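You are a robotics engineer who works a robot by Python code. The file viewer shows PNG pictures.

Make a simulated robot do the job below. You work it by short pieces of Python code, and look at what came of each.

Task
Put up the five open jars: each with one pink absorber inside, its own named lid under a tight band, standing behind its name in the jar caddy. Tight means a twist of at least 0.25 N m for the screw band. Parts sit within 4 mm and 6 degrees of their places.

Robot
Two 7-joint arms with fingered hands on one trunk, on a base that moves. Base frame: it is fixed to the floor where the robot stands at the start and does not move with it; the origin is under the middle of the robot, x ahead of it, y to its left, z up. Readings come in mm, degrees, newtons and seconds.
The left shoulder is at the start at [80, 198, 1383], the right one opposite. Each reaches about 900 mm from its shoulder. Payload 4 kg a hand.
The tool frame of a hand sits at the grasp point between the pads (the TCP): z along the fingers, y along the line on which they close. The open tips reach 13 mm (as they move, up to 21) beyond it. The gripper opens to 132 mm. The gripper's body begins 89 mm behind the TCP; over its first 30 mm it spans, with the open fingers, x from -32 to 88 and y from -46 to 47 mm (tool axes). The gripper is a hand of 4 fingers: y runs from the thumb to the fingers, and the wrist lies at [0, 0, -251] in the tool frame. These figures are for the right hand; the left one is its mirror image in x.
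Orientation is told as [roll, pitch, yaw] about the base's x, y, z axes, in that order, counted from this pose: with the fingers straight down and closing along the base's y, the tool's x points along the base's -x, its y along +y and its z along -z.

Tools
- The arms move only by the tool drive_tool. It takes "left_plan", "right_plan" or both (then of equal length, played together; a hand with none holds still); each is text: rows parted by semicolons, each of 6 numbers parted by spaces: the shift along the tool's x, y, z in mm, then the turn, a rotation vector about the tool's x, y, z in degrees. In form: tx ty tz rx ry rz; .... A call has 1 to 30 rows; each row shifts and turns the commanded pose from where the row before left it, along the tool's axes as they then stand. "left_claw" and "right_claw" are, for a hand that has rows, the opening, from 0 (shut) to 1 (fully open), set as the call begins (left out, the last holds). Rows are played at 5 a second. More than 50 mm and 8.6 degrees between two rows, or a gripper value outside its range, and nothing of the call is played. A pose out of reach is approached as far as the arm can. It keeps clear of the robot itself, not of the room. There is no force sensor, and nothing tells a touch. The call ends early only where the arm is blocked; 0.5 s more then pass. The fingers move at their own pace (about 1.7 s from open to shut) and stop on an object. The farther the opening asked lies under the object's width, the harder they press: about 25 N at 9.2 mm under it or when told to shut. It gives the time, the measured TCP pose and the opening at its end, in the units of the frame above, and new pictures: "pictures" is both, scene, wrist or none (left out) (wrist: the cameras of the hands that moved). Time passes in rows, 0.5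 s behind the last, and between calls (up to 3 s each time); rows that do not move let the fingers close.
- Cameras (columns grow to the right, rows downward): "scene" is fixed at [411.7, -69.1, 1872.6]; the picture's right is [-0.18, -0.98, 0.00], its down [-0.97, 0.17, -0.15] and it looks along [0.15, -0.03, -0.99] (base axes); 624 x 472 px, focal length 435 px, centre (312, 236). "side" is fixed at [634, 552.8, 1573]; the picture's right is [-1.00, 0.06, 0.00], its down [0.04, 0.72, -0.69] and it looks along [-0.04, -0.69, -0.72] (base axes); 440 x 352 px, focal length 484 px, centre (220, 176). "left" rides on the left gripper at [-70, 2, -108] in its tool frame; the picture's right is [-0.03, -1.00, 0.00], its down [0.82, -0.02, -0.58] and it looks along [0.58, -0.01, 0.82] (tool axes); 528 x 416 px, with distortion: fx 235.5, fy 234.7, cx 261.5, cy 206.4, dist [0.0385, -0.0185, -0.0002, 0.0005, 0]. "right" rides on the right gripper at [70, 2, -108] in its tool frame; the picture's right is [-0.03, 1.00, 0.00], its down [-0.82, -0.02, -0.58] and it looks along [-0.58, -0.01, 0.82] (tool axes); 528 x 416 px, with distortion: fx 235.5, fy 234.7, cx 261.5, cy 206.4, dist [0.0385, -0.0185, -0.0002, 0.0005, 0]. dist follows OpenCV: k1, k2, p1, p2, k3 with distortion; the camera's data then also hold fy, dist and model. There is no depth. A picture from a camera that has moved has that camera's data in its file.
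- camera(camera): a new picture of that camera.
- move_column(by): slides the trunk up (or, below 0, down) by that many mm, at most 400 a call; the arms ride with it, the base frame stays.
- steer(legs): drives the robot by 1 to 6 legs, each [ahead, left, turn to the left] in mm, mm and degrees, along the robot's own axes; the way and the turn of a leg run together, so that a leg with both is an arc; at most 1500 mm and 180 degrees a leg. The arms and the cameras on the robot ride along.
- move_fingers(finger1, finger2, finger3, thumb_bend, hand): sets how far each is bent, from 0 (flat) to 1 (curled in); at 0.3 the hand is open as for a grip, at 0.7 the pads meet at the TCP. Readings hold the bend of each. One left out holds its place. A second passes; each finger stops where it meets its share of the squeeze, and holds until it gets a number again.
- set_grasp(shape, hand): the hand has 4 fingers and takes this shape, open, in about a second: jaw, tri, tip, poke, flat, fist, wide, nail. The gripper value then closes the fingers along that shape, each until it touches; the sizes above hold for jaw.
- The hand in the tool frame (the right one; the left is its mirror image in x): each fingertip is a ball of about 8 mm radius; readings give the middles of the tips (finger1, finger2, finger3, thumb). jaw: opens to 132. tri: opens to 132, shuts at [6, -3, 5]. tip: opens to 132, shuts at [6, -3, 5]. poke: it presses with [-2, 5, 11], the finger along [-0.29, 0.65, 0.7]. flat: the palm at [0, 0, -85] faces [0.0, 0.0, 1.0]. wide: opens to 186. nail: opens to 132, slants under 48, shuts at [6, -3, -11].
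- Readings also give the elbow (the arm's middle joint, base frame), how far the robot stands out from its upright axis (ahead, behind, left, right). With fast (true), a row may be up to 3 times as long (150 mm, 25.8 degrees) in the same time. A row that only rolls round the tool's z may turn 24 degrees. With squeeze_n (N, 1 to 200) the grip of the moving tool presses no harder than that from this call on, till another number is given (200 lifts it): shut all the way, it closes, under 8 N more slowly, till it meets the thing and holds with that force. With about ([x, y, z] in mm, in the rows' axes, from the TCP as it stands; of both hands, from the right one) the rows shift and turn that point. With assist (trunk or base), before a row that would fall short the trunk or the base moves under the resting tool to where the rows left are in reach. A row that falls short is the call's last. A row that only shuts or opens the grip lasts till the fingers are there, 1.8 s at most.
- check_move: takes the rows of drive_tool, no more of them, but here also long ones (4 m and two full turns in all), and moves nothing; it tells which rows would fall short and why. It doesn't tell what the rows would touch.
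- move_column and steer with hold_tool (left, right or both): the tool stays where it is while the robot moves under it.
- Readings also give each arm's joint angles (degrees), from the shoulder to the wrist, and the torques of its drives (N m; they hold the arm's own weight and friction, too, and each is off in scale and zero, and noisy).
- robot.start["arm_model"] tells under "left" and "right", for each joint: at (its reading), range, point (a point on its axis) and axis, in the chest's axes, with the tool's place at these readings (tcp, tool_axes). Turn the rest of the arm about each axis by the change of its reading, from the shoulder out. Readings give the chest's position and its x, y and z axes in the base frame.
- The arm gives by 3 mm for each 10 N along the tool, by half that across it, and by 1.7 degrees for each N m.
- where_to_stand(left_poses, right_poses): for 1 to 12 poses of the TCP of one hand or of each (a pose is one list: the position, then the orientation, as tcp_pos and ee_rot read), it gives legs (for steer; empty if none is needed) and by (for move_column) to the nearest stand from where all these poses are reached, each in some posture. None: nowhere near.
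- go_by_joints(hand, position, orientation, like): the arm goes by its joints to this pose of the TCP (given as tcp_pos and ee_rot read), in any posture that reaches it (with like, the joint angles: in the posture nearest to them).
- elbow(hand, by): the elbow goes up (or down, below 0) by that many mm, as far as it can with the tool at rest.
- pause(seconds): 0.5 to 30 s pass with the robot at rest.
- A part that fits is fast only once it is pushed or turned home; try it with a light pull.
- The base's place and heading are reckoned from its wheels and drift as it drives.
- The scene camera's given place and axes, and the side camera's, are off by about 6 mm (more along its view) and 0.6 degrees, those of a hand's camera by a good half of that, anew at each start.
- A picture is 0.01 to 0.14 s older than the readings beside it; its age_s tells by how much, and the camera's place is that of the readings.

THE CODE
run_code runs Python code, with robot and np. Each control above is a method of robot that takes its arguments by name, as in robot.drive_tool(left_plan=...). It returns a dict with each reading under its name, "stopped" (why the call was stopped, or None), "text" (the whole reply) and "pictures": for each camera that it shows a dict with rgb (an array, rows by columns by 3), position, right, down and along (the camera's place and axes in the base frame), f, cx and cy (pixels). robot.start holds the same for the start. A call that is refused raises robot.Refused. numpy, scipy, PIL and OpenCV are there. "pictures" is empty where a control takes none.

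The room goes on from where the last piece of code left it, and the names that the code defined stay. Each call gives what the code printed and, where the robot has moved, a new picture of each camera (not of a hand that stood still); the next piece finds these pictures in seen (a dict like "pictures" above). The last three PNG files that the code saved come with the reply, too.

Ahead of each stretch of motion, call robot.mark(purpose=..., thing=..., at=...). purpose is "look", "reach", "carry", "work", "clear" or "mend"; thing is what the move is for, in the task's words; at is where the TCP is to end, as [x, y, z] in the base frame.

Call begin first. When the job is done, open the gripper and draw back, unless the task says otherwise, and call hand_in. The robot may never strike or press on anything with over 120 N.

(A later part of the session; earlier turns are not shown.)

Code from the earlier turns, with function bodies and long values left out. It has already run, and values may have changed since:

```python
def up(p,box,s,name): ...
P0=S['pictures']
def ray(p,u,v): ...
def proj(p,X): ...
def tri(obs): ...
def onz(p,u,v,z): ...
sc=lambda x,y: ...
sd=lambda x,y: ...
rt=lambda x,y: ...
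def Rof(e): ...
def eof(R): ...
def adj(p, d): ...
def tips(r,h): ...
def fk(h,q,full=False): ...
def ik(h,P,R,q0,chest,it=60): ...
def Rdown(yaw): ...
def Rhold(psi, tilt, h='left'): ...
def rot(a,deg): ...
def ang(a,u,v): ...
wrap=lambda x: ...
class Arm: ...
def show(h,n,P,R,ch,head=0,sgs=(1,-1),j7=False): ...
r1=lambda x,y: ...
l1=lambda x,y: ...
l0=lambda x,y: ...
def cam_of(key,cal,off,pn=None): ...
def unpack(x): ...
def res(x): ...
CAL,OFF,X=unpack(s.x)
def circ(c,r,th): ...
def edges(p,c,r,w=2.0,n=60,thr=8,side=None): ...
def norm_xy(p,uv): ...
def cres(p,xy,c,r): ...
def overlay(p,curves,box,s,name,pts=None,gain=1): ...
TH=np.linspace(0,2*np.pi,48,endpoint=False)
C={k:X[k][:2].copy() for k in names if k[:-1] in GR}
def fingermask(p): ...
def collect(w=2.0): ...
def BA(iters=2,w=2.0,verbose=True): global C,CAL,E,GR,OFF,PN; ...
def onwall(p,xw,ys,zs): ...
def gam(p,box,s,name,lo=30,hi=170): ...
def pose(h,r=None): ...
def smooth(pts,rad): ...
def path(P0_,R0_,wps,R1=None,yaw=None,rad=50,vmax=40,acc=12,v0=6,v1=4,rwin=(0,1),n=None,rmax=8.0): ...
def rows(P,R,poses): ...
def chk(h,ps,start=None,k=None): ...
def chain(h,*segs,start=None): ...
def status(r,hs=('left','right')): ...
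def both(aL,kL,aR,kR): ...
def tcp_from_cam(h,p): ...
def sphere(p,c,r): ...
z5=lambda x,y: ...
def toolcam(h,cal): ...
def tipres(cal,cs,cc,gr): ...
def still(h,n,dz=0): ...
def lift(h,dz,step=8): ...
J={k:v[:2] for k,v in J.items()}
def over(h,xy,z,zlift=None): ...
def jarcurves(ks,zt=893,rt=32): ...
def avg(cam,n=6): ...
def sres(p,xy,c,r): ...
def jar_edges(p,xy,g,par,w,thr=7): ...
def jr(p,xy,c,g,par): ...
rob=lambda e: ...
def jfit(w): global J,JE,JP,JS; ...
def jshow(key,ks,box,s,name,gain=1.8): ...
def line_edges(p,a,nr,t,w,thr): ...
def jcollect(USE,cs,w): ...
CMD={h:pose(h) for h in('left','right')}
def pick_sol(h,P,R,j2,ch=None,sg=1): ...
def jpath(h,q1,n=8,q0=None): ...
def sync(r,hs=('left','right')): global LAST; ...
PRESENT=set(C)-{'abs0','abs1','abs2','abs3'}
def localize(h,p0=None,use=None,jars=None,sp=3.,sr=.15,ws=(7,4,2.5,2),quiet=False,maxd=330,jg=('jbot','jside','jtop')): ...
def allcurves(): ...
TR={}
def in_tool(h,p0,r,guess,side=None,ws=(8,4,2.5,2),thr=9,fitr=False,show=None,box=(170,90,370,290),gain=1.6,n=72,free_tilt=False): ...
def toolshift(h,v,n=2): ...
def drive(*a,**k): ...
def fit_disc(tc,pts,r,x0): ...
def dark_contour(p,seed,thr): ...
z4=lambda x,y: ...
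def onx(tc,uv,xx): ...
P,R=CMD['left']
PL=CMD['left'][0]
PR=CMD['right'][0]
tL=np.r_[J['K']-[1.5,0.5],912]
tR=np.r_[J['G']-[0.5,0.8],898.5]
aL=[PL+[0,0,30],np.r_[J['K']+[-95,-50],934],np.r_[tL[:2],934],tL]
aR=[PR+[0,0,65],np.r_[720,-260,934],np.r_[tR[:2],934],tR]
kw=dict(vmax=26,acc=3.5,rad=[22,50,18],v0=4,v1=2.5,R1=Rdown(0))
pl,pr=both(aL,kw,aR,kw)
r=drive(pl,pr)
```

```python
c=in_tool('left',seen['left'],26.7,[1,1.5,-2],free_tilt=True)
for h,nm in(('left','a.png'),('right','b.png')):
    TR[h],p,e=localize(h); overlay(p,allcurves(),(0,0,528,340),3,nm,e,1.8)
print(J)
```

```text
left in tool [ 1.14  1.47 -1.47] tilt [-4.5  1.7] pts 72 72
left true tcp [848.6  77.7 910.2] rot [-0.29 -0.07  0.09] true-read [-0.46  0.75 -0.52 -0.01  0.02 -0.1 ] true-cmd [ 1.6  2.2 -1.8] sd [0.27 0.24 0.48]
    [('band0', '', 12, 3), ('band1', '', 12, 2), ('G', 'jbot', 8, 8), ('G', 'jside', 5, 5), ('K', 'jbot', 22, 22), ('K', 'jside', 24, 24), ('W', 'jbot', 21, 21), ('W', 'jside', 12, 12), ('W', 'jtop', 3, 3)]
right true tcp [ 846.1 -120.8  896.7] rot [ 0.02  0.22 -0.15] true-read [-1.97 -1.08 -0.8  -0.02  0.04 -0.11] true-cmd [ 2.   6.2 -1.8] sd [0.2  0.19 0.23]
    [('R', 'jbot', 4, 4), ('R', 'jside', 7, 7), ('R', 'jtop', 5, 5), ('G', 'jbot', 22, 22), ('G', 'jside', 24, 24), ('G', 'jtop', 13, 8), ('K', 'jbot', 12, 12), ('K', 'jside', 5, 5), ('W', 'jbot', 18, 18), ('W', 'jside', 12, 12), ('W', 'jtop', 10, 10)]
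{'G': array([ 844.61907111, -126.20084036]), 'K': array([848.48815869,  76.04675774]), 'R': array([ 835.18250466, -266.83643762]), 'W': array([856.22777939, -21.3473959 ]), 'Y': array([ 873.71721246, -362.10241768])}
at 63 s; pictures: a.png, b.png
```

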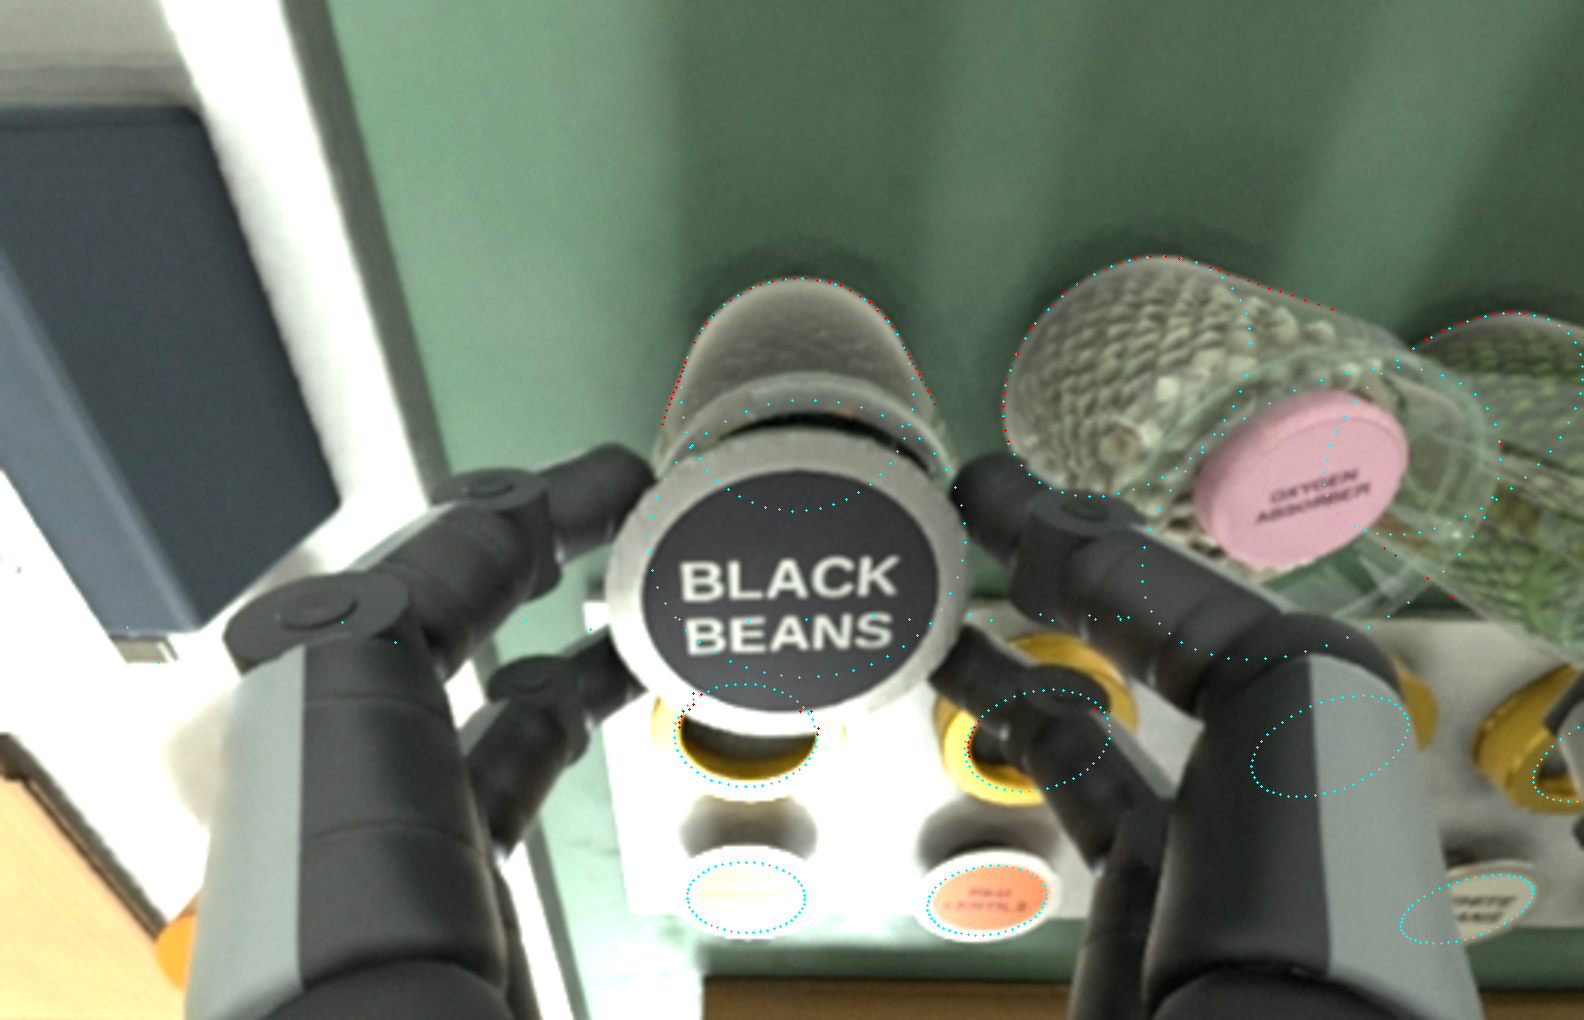

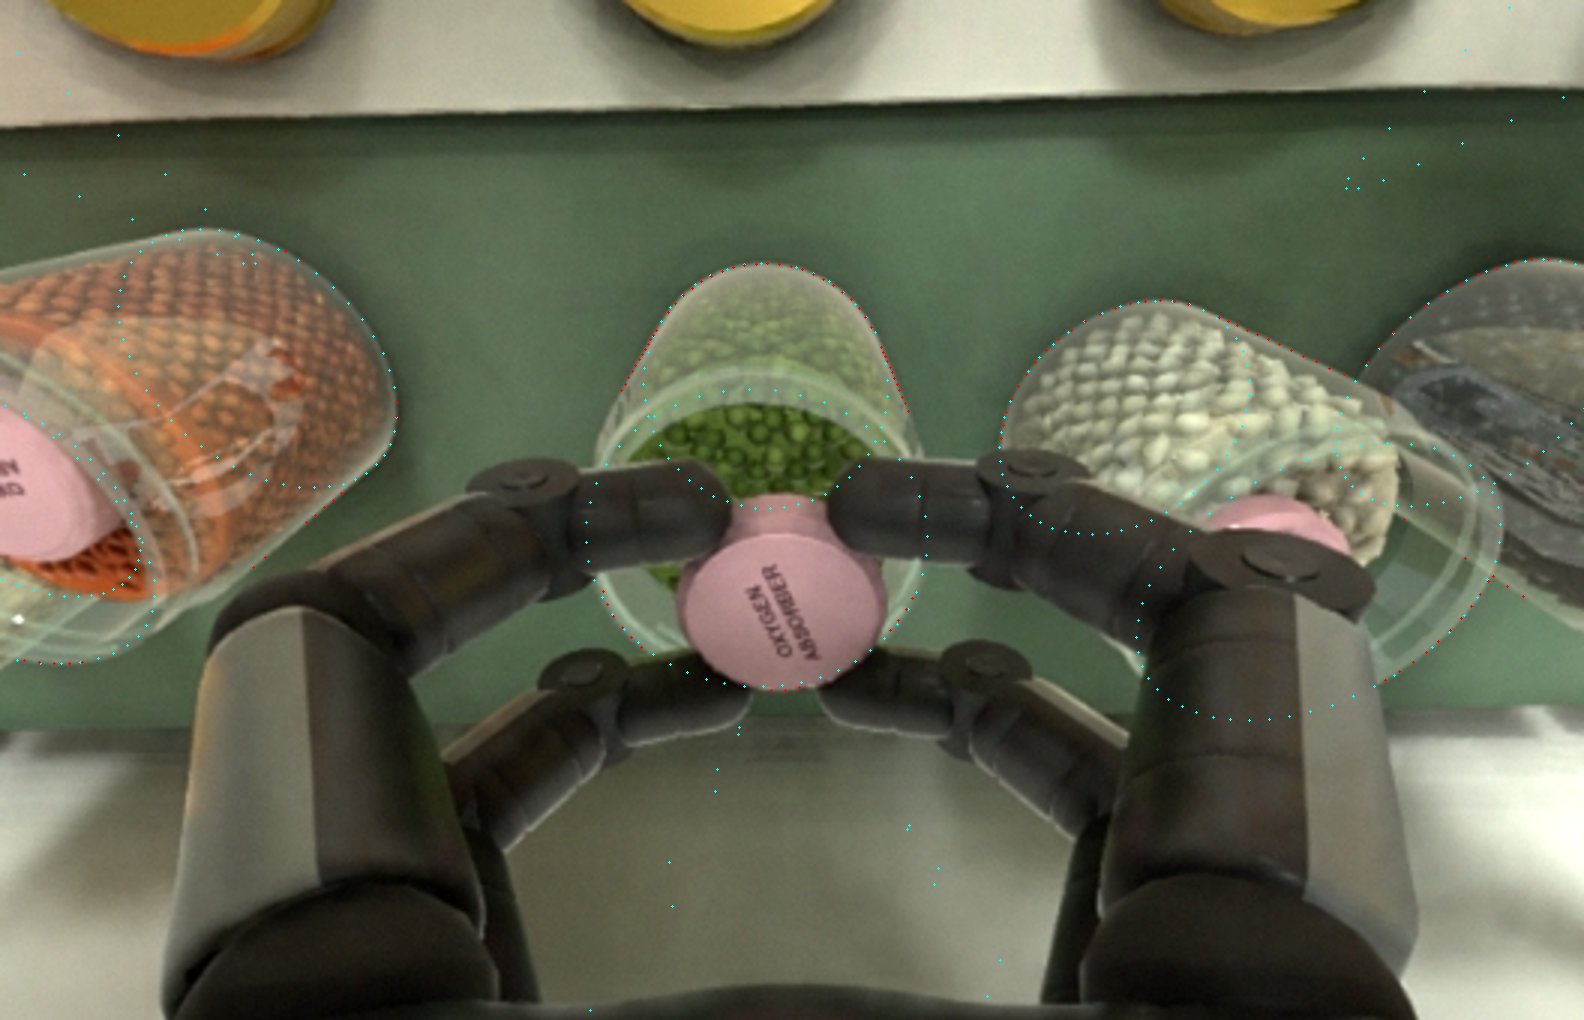

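```python
def worldshift(h,d,n=3):
    P,R=CMD[h]; return [(P+np.array(d,float)*min(1,(i+1)/max(n-1,1)),R) for i in range(n)]
dL=np.r_[J['K']+[0.5,-0.8],904.3]-TR['left']; dR=np.r_[J['G'],897.5]-TR['right']; print(dL,dR)
P,R=CMD['left']
pl=[(P+dL*f,R) for f in([.6,.6,.2],[1,1,.6],[1,1,1])]
r=drive(pl,worldshift('right',dR),pictures='wrist')
for h in('left','right'): TR[h],p,e=localize(h,r['pictures'][h])
c=in_tool('left',r['pictures']['left'],26.7,[1,1.5,-2],free_tilt=True)
```

```text
[ 0.35851879 -2.45073757 -5.88191578] [-1.46618306 -5.36069199  0.8266493 ]
t 65.0 stopped None chest [197.0, -157.6, 1343.4]
  left [850.6, 73.2, 906.2] [-0.1, 0.0, 0.2] err [3.3, 0.1, 0.1] [-0.1, -0.0, 0.2] w 50.1 
    q [3.6, 37.0, 24.6, 34.7, 140.1, 118.4, -133.2] tq [-0.65, 18.47, 9.96, 6.41, 0.55, -0.02, -0.18] 
    tips [[-18.1, 32.3, 5.5], [17.5, 33.4, 5.3], [17.5, -33.1, 5.1], [-19.6, -33.0, 6.6]]
  right [843.5, -129.2, 899.7] [0.0, 0.1, 0.0] err [0.8, 3.2, 0.4] [0.0, 0.1, -0.0] w 15.7 
    q [-21.8, 60.2, -2.2, 29.4, 146.6, 105.7, 78.2] tq [0.02, 14.7, 10.51, 7.83, 0.02, -0.06, 0.09] 
    tips [[17.6, 13.9, -11.9], [-17.7, 12.8, -11.6], [-17.8, -14.8, -12.2], [19.0, -16.3, -11.4]]
left true tcp [849.   74.6 905.7] rot [-0.09 -0.05  0.07] true-read [ 0.52 -0.26 -0.26 -0.01  0.02 -0.03] true-cmd [ 1.7  1.5 -0.4] sd [0.25 0.23 0.39]
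    [('band0', '', 15, 4), ('band1', '', 16, 3), ('G', 'jbot', 8, 8), ('G', 'jside', 5, 5), ('K', 'jbot', 22, 22), ('K', 'jside', 24, 24), ('W', 'jbot', 21, 21), ('W', 'jside', 12, 12), ('W', 'jtop', 5, 5)]
right true tcp [ 841.9 -129.3  899.2] rot [ 0.03  0.16 -0.15] true-read [-0.97  1.3   0.7  -0.    0.02 -0.09] true-cmd [-0.8  3.  -0.1] sd [0.2  0.2  0.21]
    [('R', 'jbot', 8, 8), ('R', 'jside', 6, 6), ('R', 'jtop', 7, 7), ('G', 'jbot', 22, 22), ('G', 'jside', 24, 24), ('G', 'jtop', 13, 9), ('K', 'jbot', 13, 13), ('K', 'jside', 6, 6), ('Y', 'jside', 4, 4), ('W', 'jbot', 17, 17), ('W', 'jside', 12, 12), ('W', 'jtop', 11, 11)]
left in tool [ 1.05  1.42 -1.83] tilt [-5.2  1.2] pts 72 72
at 65 s; pictures: scene, right, left, side
```

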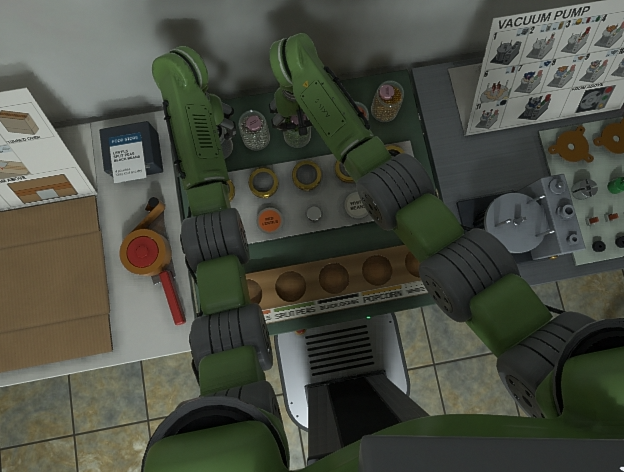

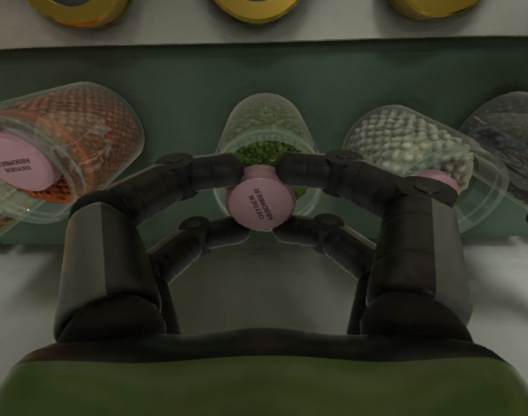

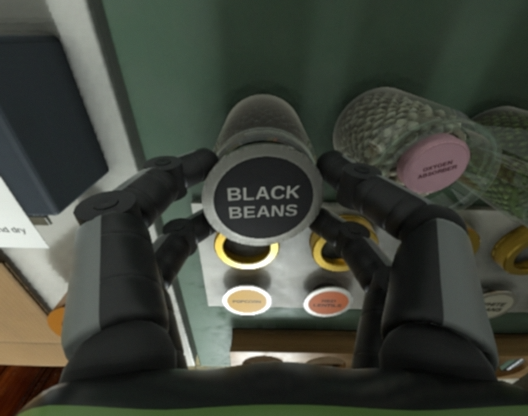

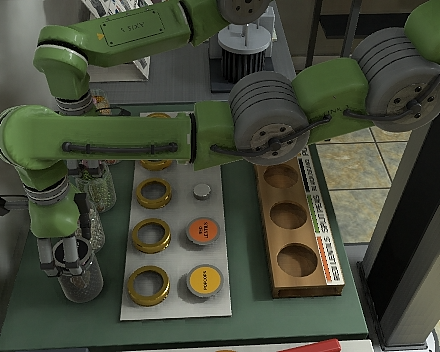

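```python
P,R=CMD['left']
robot.mark(purpose="carry",thing="BLACK BEANS lid and last pink absorber",at=[848.5,76,901])
r=drive([(P+[0,0.3,-2],R),(P+[0,0.5,-3.5],R)],still('right',2),lc=59,rc=45)
```

```text
t 65.9 stopped None chest [198.4, -157.5, 1344.6]
  left [847.9, 75.4, 903.2] [-0.2, 0.0, 0.2] err [0.6, 1.8, 0.6] [-0.2, -0.0, 0.2] w 58.6 
    q [3.7, 36.7, 24.5, 34.9, 140.4, 118.0, -133.1] tq [0.13, 18.16, 10.61, 7.0, 0.09, -0.14, -0.25] 
    tips [[-18.0, 40.4, 5.0], [18.1, 37.9, 5.8], [18.3, -37.0, 4.7], [-19.3, -36.9, 5.4]]
  right [843.9, -129.1, 899.8] [0.0, 0.1, 0.0] err [1.2, 3.3, 0.5] [0.0, 0.1, -0.0] w 20.7 
    q [-21.8, 60.2, -2.1, 29.4, 146.5, 105.8, 78.2] tq [-0.32, 14.24, 10.75, 8.16, -0.06, 0.07, 0.06] 
    tips [[17.7, 18.3, -11.0], [-18.2, 16.5, -12.1], [-17.9, -18.1, -10.5], [18.8, -19.7, -12.8]]
at 66 s; pictures: scene, right, left, side
```

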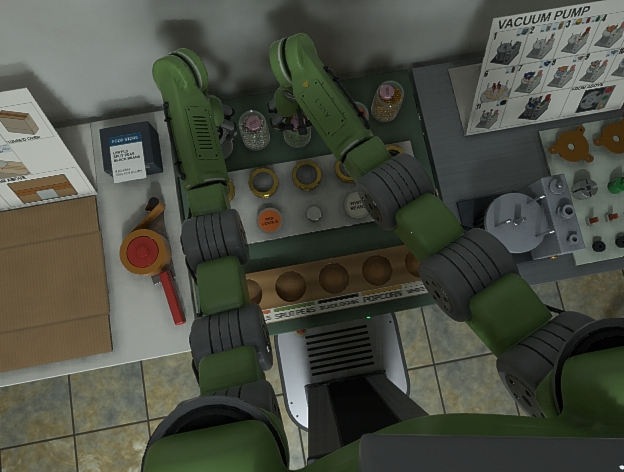

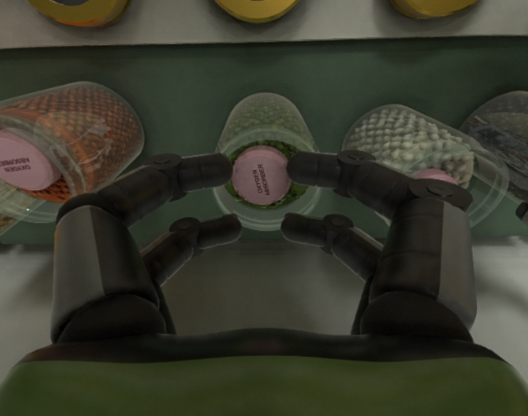

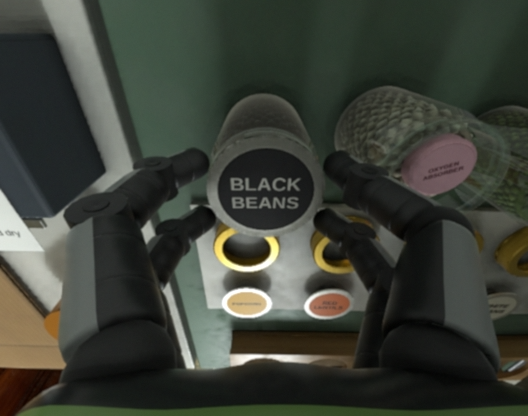

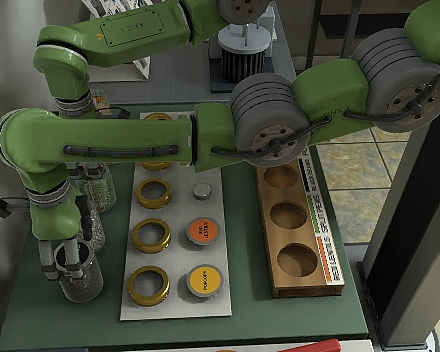

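```python
def lid_on_jar(h,k,p0=None,show=None,guess=(0,0,6)):
    p0=p0 or seen[h]
    T,p,e=localize(h,p0,quiet=True); TR[h]=T
    T2,_,_=localize(h,p0,use=(),jars=k,quiet=True,sp=4)
    c=in_tool(h,p0,26.7,list(guess),free_tilt=True); R=tcp_from_cam(h,p0)[1]
    print(' tcp',T.round(1),'by own jar',T2.round(1),'lid',(T+R@c).round(1),'lid-jar',((T+R@c)[:2]-J[k]).round(1),((T2+R@c)[:2]-J[k]).round(1))
    if show: overlay(p,allcurves()+[circ(T+R@c,32.5,TH)],(170,80,370,260),6,show,e,1.6)
    return c
c=lid_on_jar('left','K',show='a.png')
pr_=robot.camera(camera='right')['pictures']['right']; gam(pr_,(150,80,380,270),5,'b.png',0,130)
```

```text
left in tool [-0.4   0.47  4.67] tilt [-0.2  0.4] pts 72 72
 tcp [848.   75.  901.6] by own jar [847.9  74.9 902.1] lid [848.4  75.4 896.9] lid-jar [-0.1 -0.6] [-0.2 -0.7]
at 66 s; pictures: a.png, b.png
```

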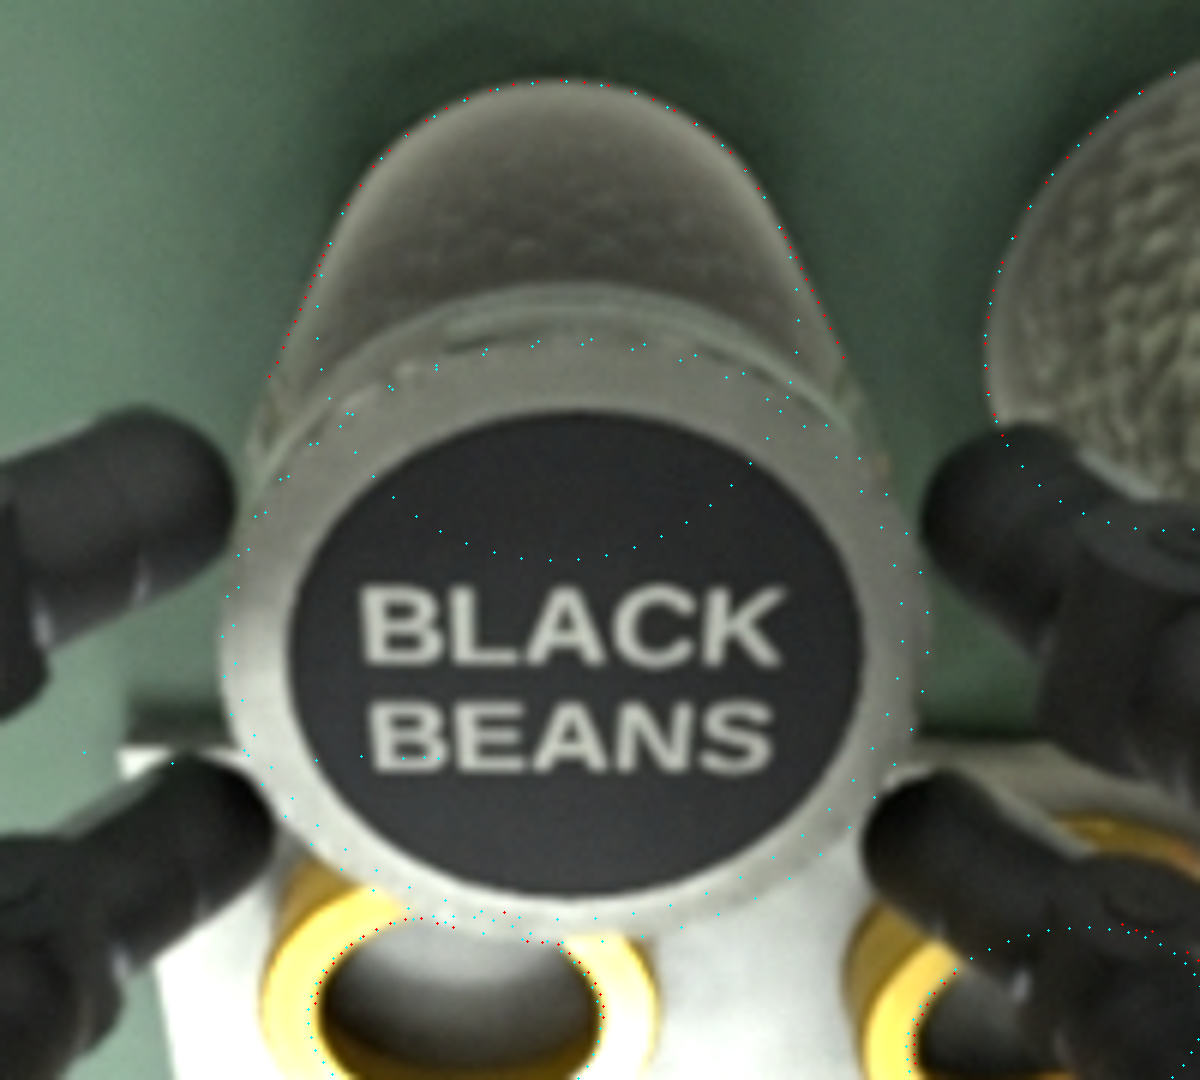

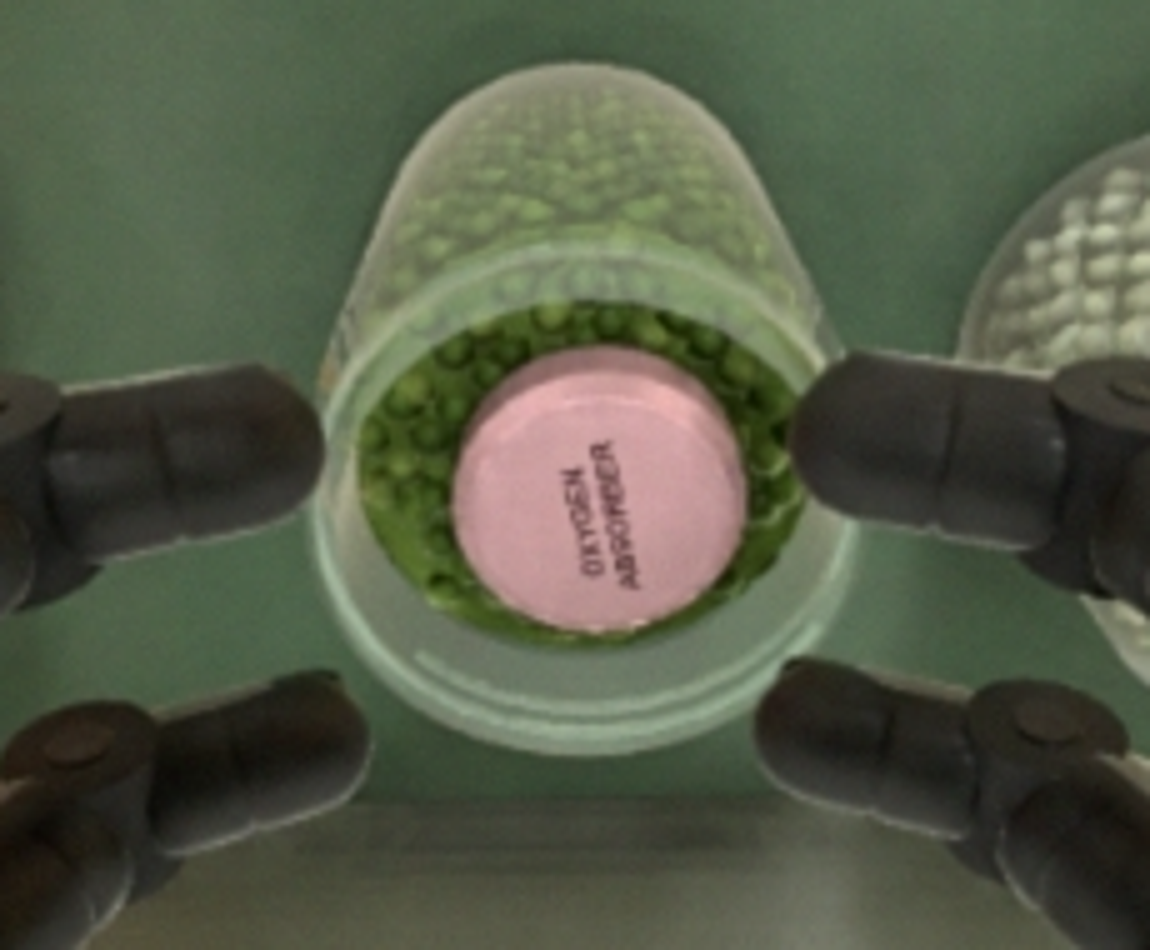

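```python
a=cam_of('sc0',CAL,OFF); b=cam_of('sd0',CAL,OFF)
print('easel foot',tri([(a,(467,135)),(b,(148,81))]))
print('easel foot back',tri([(a,(448,69)),(b,(77,82))]))
print('easel top ray',[onz(a,493,18,z).round() for z in(950,1000,1050,1100)])
for uv in[(84,0),(110,37)]:
    o,d=ray(b,*uv); print('easel edge',(o+d*(-545-o[1])/d[1]).round())
print('pump top',tri([(a,(517,221)),(b,(244,28))]))
print('pump base',onz(a,457,200,805).round(),onz(a,474,270,805).round())
print('left easel',[onz(a,26,88,z).round() for z in(950,1050)],onz(a,96,195,800).round())
print('carton',onz(a,96,197,810).round(),onz(a,112,350,810).round())
print('tape',[onz(a,145,252,z).round() for z in(850,880)],onz(a,178,323,830).round())
print('printer',onz(a,147,121,900).round(),onz(a,153,163,900).round(),onz(a,163,171,800).round(),[onz(a,153,163,z).round() for z in(860,880,920)])
up(P0['scene'],(440,100,624,290),6,'a.png'); up(P0['side'],(60,0,320,110),5,'b.png')
```

```text
easel foot (array([ 767.50287532, -563.98196705,  791.18335596]), [array([-0. ,  0.7]), array([-0.7, -0.3])])
easel foot back (array([ 955.26910533, -553.91296595,  800.04523515]), [array([-0. ,  0.2]), array([-0.1, -0.1])])
easel top ray [array([ 987., -620.,  950.]), array([ 956., -591., 1000.]), array([ 924., -561., 1050.]), array([ 893., -531., 1100.])]
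easel edge [ 889. -545. 1035.]
easel edge [ 844. -545.  937.]
pump top (array([ 508.04576612, -554.36098846,  948.54136876]), [array([ 0. , -0.6]), array([0.5, 0.1])])
pump base [ 601. -493.  805.] [ 421. -493.  805.]
left easel [array([1000.,  462.,  950.]), array([ 936.,  404., 1050.])] [776. 400. 800.]
carton [768. 396. 810.] [392. 398. 810.]
tape [array([602., 280., 850.]), array([596., 269., 880.])] [425. 231. 830.]
printer [899. 220. 900.] [795. 219. 900.] [809. 227. 800.] [array([811., 231., 860.]), array([803., 225., 880.]), array([787., 213., 920.])]
at 66 s; pictures: a.png, b.png
```

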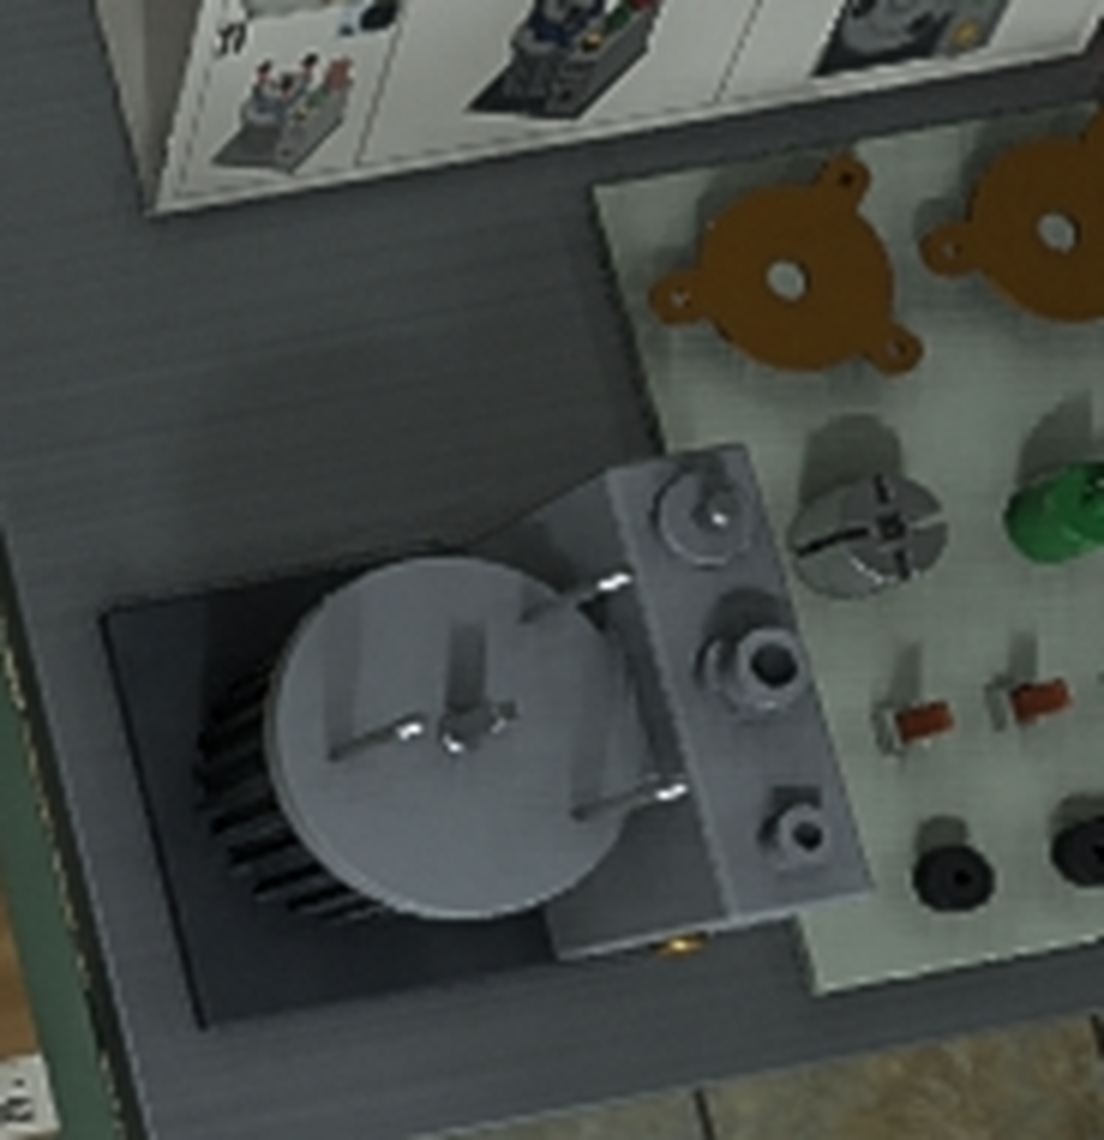

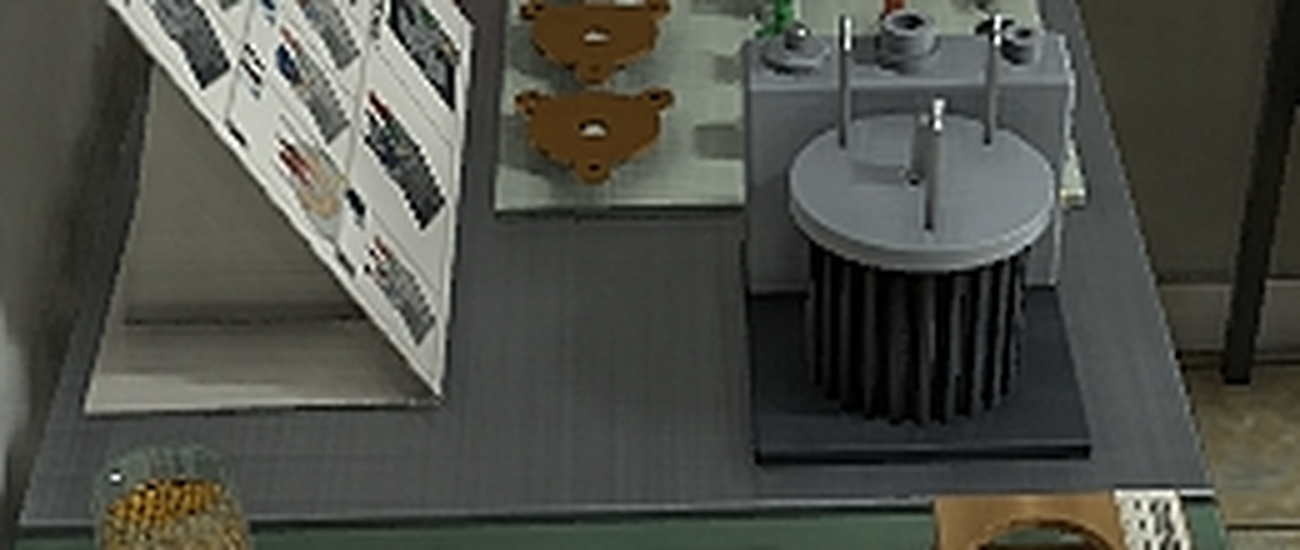

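```python
CMD['left']=(CMD['left'][0]+[1.8,2.0,-0.6],CMD['left'][1]); CMD['right']=(CMD['right'][0]+[0.8,2.3,0],CMD['right'][1])
PL=CMD['left'][0]; PR=CMD['right'][0]
tL=np.r_[C['lid3'],820.7]; tR=np.array([690,-465,925.])
aL=[PL+[0,0,34],np.r_[750,-60,934],np.r_[tL[:2],880],tL]
aR=[PR+[0,0,32],np.r_[760,-330,934],tR]
pl=path(*CMD['left'],aL,vmax=34,acc=6,rad=[14,50,35],v0=4,v1=2.5,R1=Rdown(0))
pr=path(*CMD['right'],aR,vmax=38,acc=7,rad=[14,60],v0=5,v1=4,R1=Rdown(0)); pr+=[pr[-1]]*(len(pl)-len(pr))
print(len(pl),min(np.linalg.norm((a[0]-b[0])[:2]) for a,b in zip(pl,pr)))
t=robot.check_move(left_plan=rows(*CMD['left'],pl),right_plan=rows(*CMD['right'],pr))['text']; print(t.split('\n')[0])
if 'every row' in t:
    robot.mark(purpose="reach",thing="WHITE BEANS lid",at=tL.tolist())
    r=drive(pl,pr,lc=74)
```

```text
19 205.7363559108754
every row is in reach
t 71.2 stopped None chest [195.9, -158.3, 1342.9]
  left [631.3, -239.0, 822.7] [-0.1, 0.0, 0.2] err [1.3, -0.3, 2.0] [-0.1, -0.0, 0.2] w 73.8 
    q [-37.8, 5.0, 31.6, 62.4, 137.7, 122.6, -94.2] tq [-0.37, 12.56, 8.84, 6.57, -0.13, -0.14, -0.22] 
    tips [[-17.6, 45.8, 4.9], [18.1, 43.7, 5.6], [17.6, -45.5, 4.4], [-18.7, -44.8, 5.3]]
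  right [688.9, -464.6, 926.2] [0.1, 0.1, 0.0] err [-1.1, 0.4, 1.2] [0.1, 0.1, -0.0] w 43.0 
    q [14.3, -2.8, 48.4, 69.3, 115.5, 153.2, 11.0] tq [0.32, 7.94, 9.76, 8.0, -0.01, -0.02, 0.04] 
    tips [[17.7, 29.2, -11.3], [-17.8, 29.5, -10.6], [-18.4, -28.8, -11.1], [18.9, -29.9, -10.9]]
at 71 s; pictures: scene, right, left, side
```

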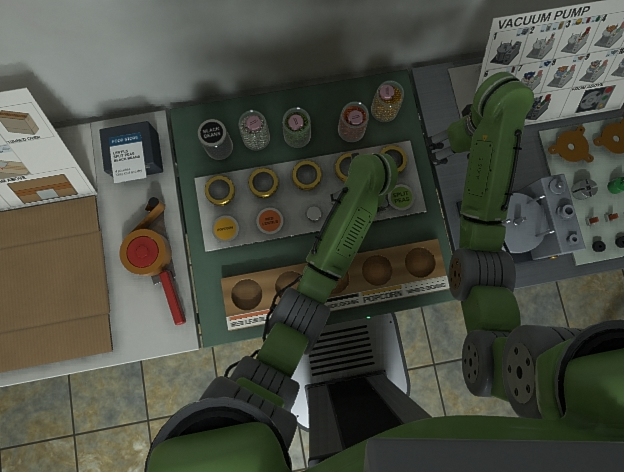

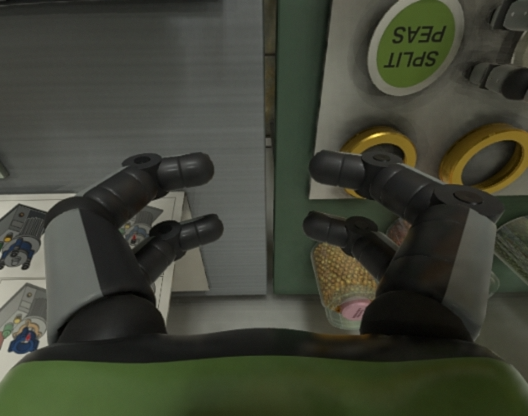

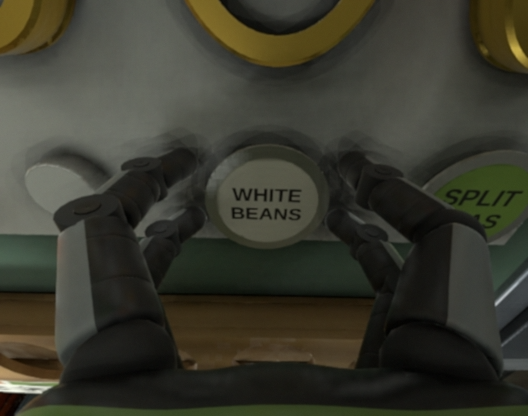

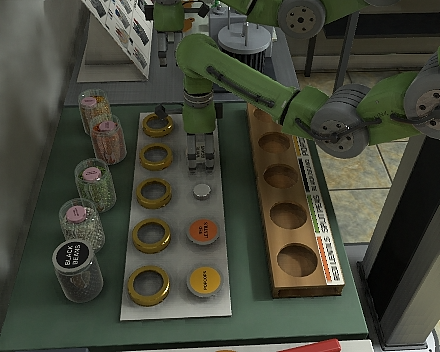

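```python
def fresh(h): return robot.camera(camera=h)['pictures'][h]
p0=fresh('left'); c=in_tool('left',p0,26.7,[1,0,-4],thr=5,ws=(5,3,2,2),show='a.png',gain=2.2)
```

```text
left in tool [ 1.24 -0.34 -4.18] tilt [-0.  0.] pts 72 64
at 71 s; pictures: a.png
```

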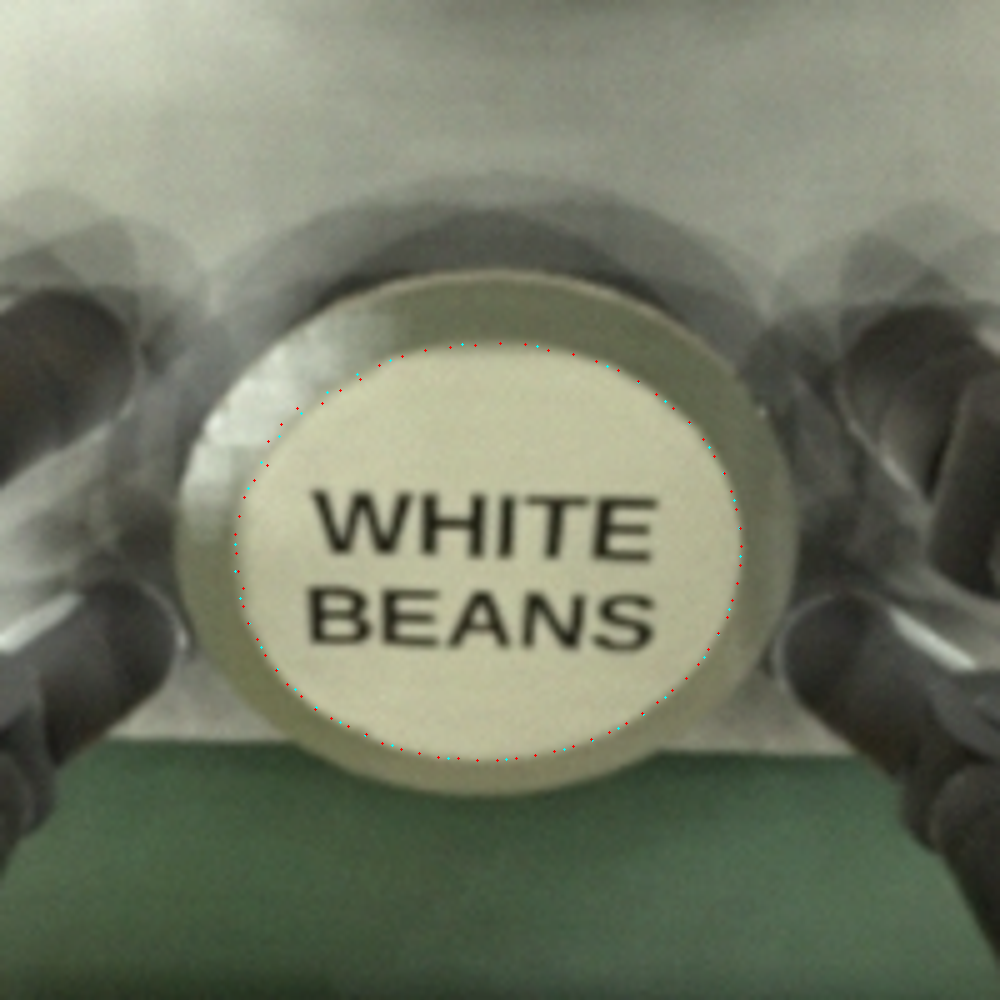

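```python
LAST=robot.set_grasp(shape='jaw',hand='right')
def cradle(h,c,opening=49):
    r=drive(toolshift(h,[c[0],c[1],max(0,c[2]+5.5)],3),lc=opening,quiet=True,squeeze_n=7) if h=='left' else drive(None,toolshift(h,[c[0],c[1],max(0,c[2]+5.5)],3),rc=opening,quiet=True,squeeze_n=7)
    print(r[h+'_grip_width'],r[h+'_fingertips'])
    P,R=CMD[h]; ps=[(P+[0,0,z],R) for z in(3,7,13,21,30)]
    r=drive(ps,pictures='wrist',quiet=True) if h=='left' else drive(None,ps,pictures='wrist',quiet=True)
    print(r[h+'_grip_width'])
    return in_tool(h,r['pictures'][h],26.7,[0,0,-2.5],thr=5,ws=(5,3,2,2),free_tilt=True,show='a.png',gain=2)
robot.mark(purpose="carry",thing="WHITE BEANS lid",at=[*J['W'].tolist(),902])
c=cradle('left',c); PRESENT.discard('lid3')
if np.linalg.norm(c[:2])<2.5 and -6<c[2]<0:
    PL=CMD['left'][0]; PR=CMD['right'][0]
    tL=np.r_[J['W']-(CMD['left'][1]@c)[:2]*.5,912]; tR=np.r_[C['lid4'],820.7]
    pl=path(*CMD['left'],[PL+[0,0,30],np.r_[J['W']+[-100,-60],934],np.r_[tL[:2],934],tL],vmax=27,acc=4,rad=[22,50,18],v0=4,v1=2.5,R1=Rdown(0))
    pr=path(*CMD['right'],[np.r_[tR[:2],885],tR],vmax=28,acc=6,rad=[40],v0=4,v1=2.5,R1=Rdown(0)); pr=[CMD['right']]*(len(pl)-len(pr))+pr
    print(len(pl),min(np.linalg.norm((a[0]-b[0])[:2]) for a,b in zip(pl,pr)))
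    t=robot.check_move(left_plan=rows(*CMD['left'],pl),right_plan=rows(*CMD['right'],pr))['text']; print(t.split('\n')[0])
    if 'every row' in t: r=drive(pl,pr,rc=74)
```

```text
50.8 [[-18.3, 34.5, 4.6], [18.2, 31.8, 4.9], [17.7, -34.7, 5.3], [-19.7, -33.3, 5.3]]
44.0
left in tool [-4.3   0.42 -9.82] tilt [2.7 4. ] pts 35 25
at 75 s; pictures: scene, right, left, side, a.png
```

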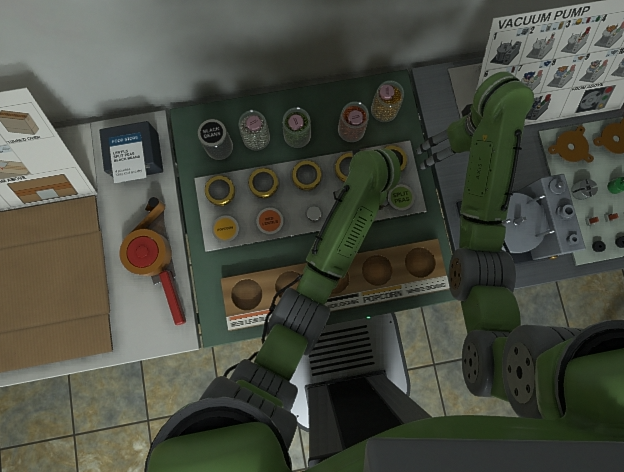

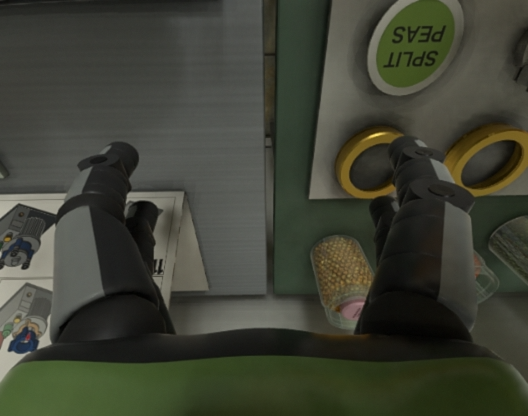

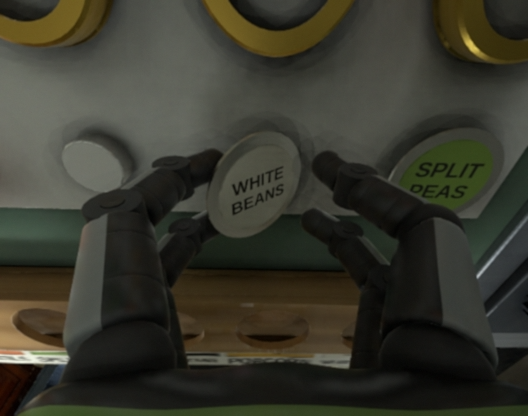

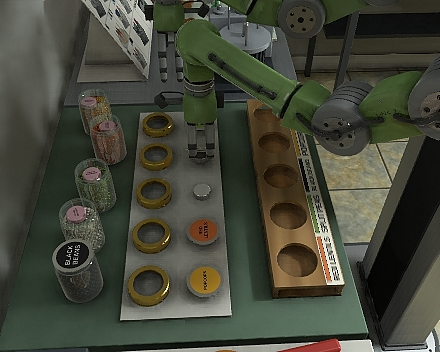

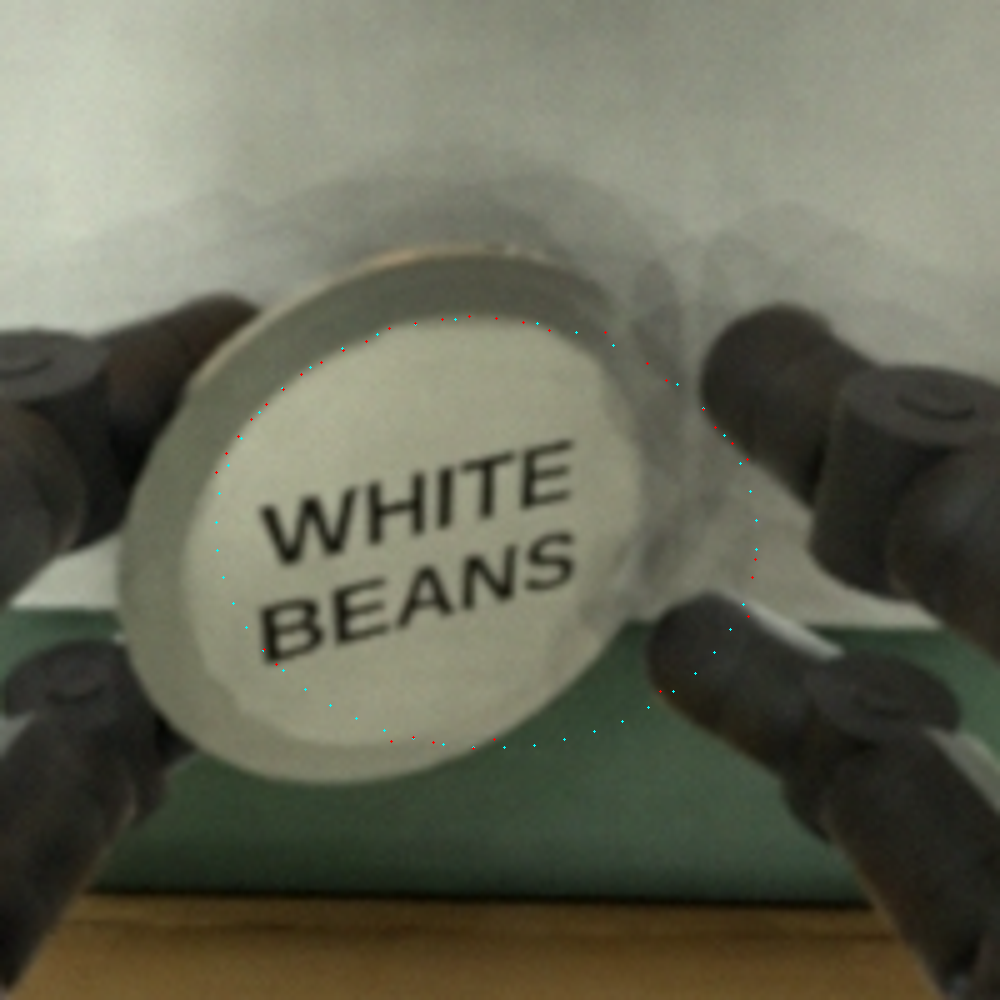

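```python
p0=fresh('left'); gam(p0,(140,100,400,280),5,'a.png',10,130)
tc=toolcam('left',CAL); tc['rgb']=p0['rgb']
for h in['left']: T,_,_=localize(h,p0)
gam(fresh('right'),(360,0,528,170),6,'b.png',0,130)
gam(fresh('side'),(165,110,240,205),10,'c.png',0,160)
```

```text
left true tcp [ 629.6 -238.2  850.3] rot [ 0.05 -0.16  0.03] true-read [ 1.16 -0.29  0.41  0.2   0.01 -0.13] true-cmd [0.8 0.9 0.9] sd [0.15 0.31 0.26]
    [('hole3', '', 18, 14), ('hole2', '', 12, 5), ('band3', '', 10, 5), ('lid4', '', 42, 41), ('hole1', '', 14, 12), ('band4', '', 10, 6)]
at 75 s; pictures: a.png, b.png, c.png
```

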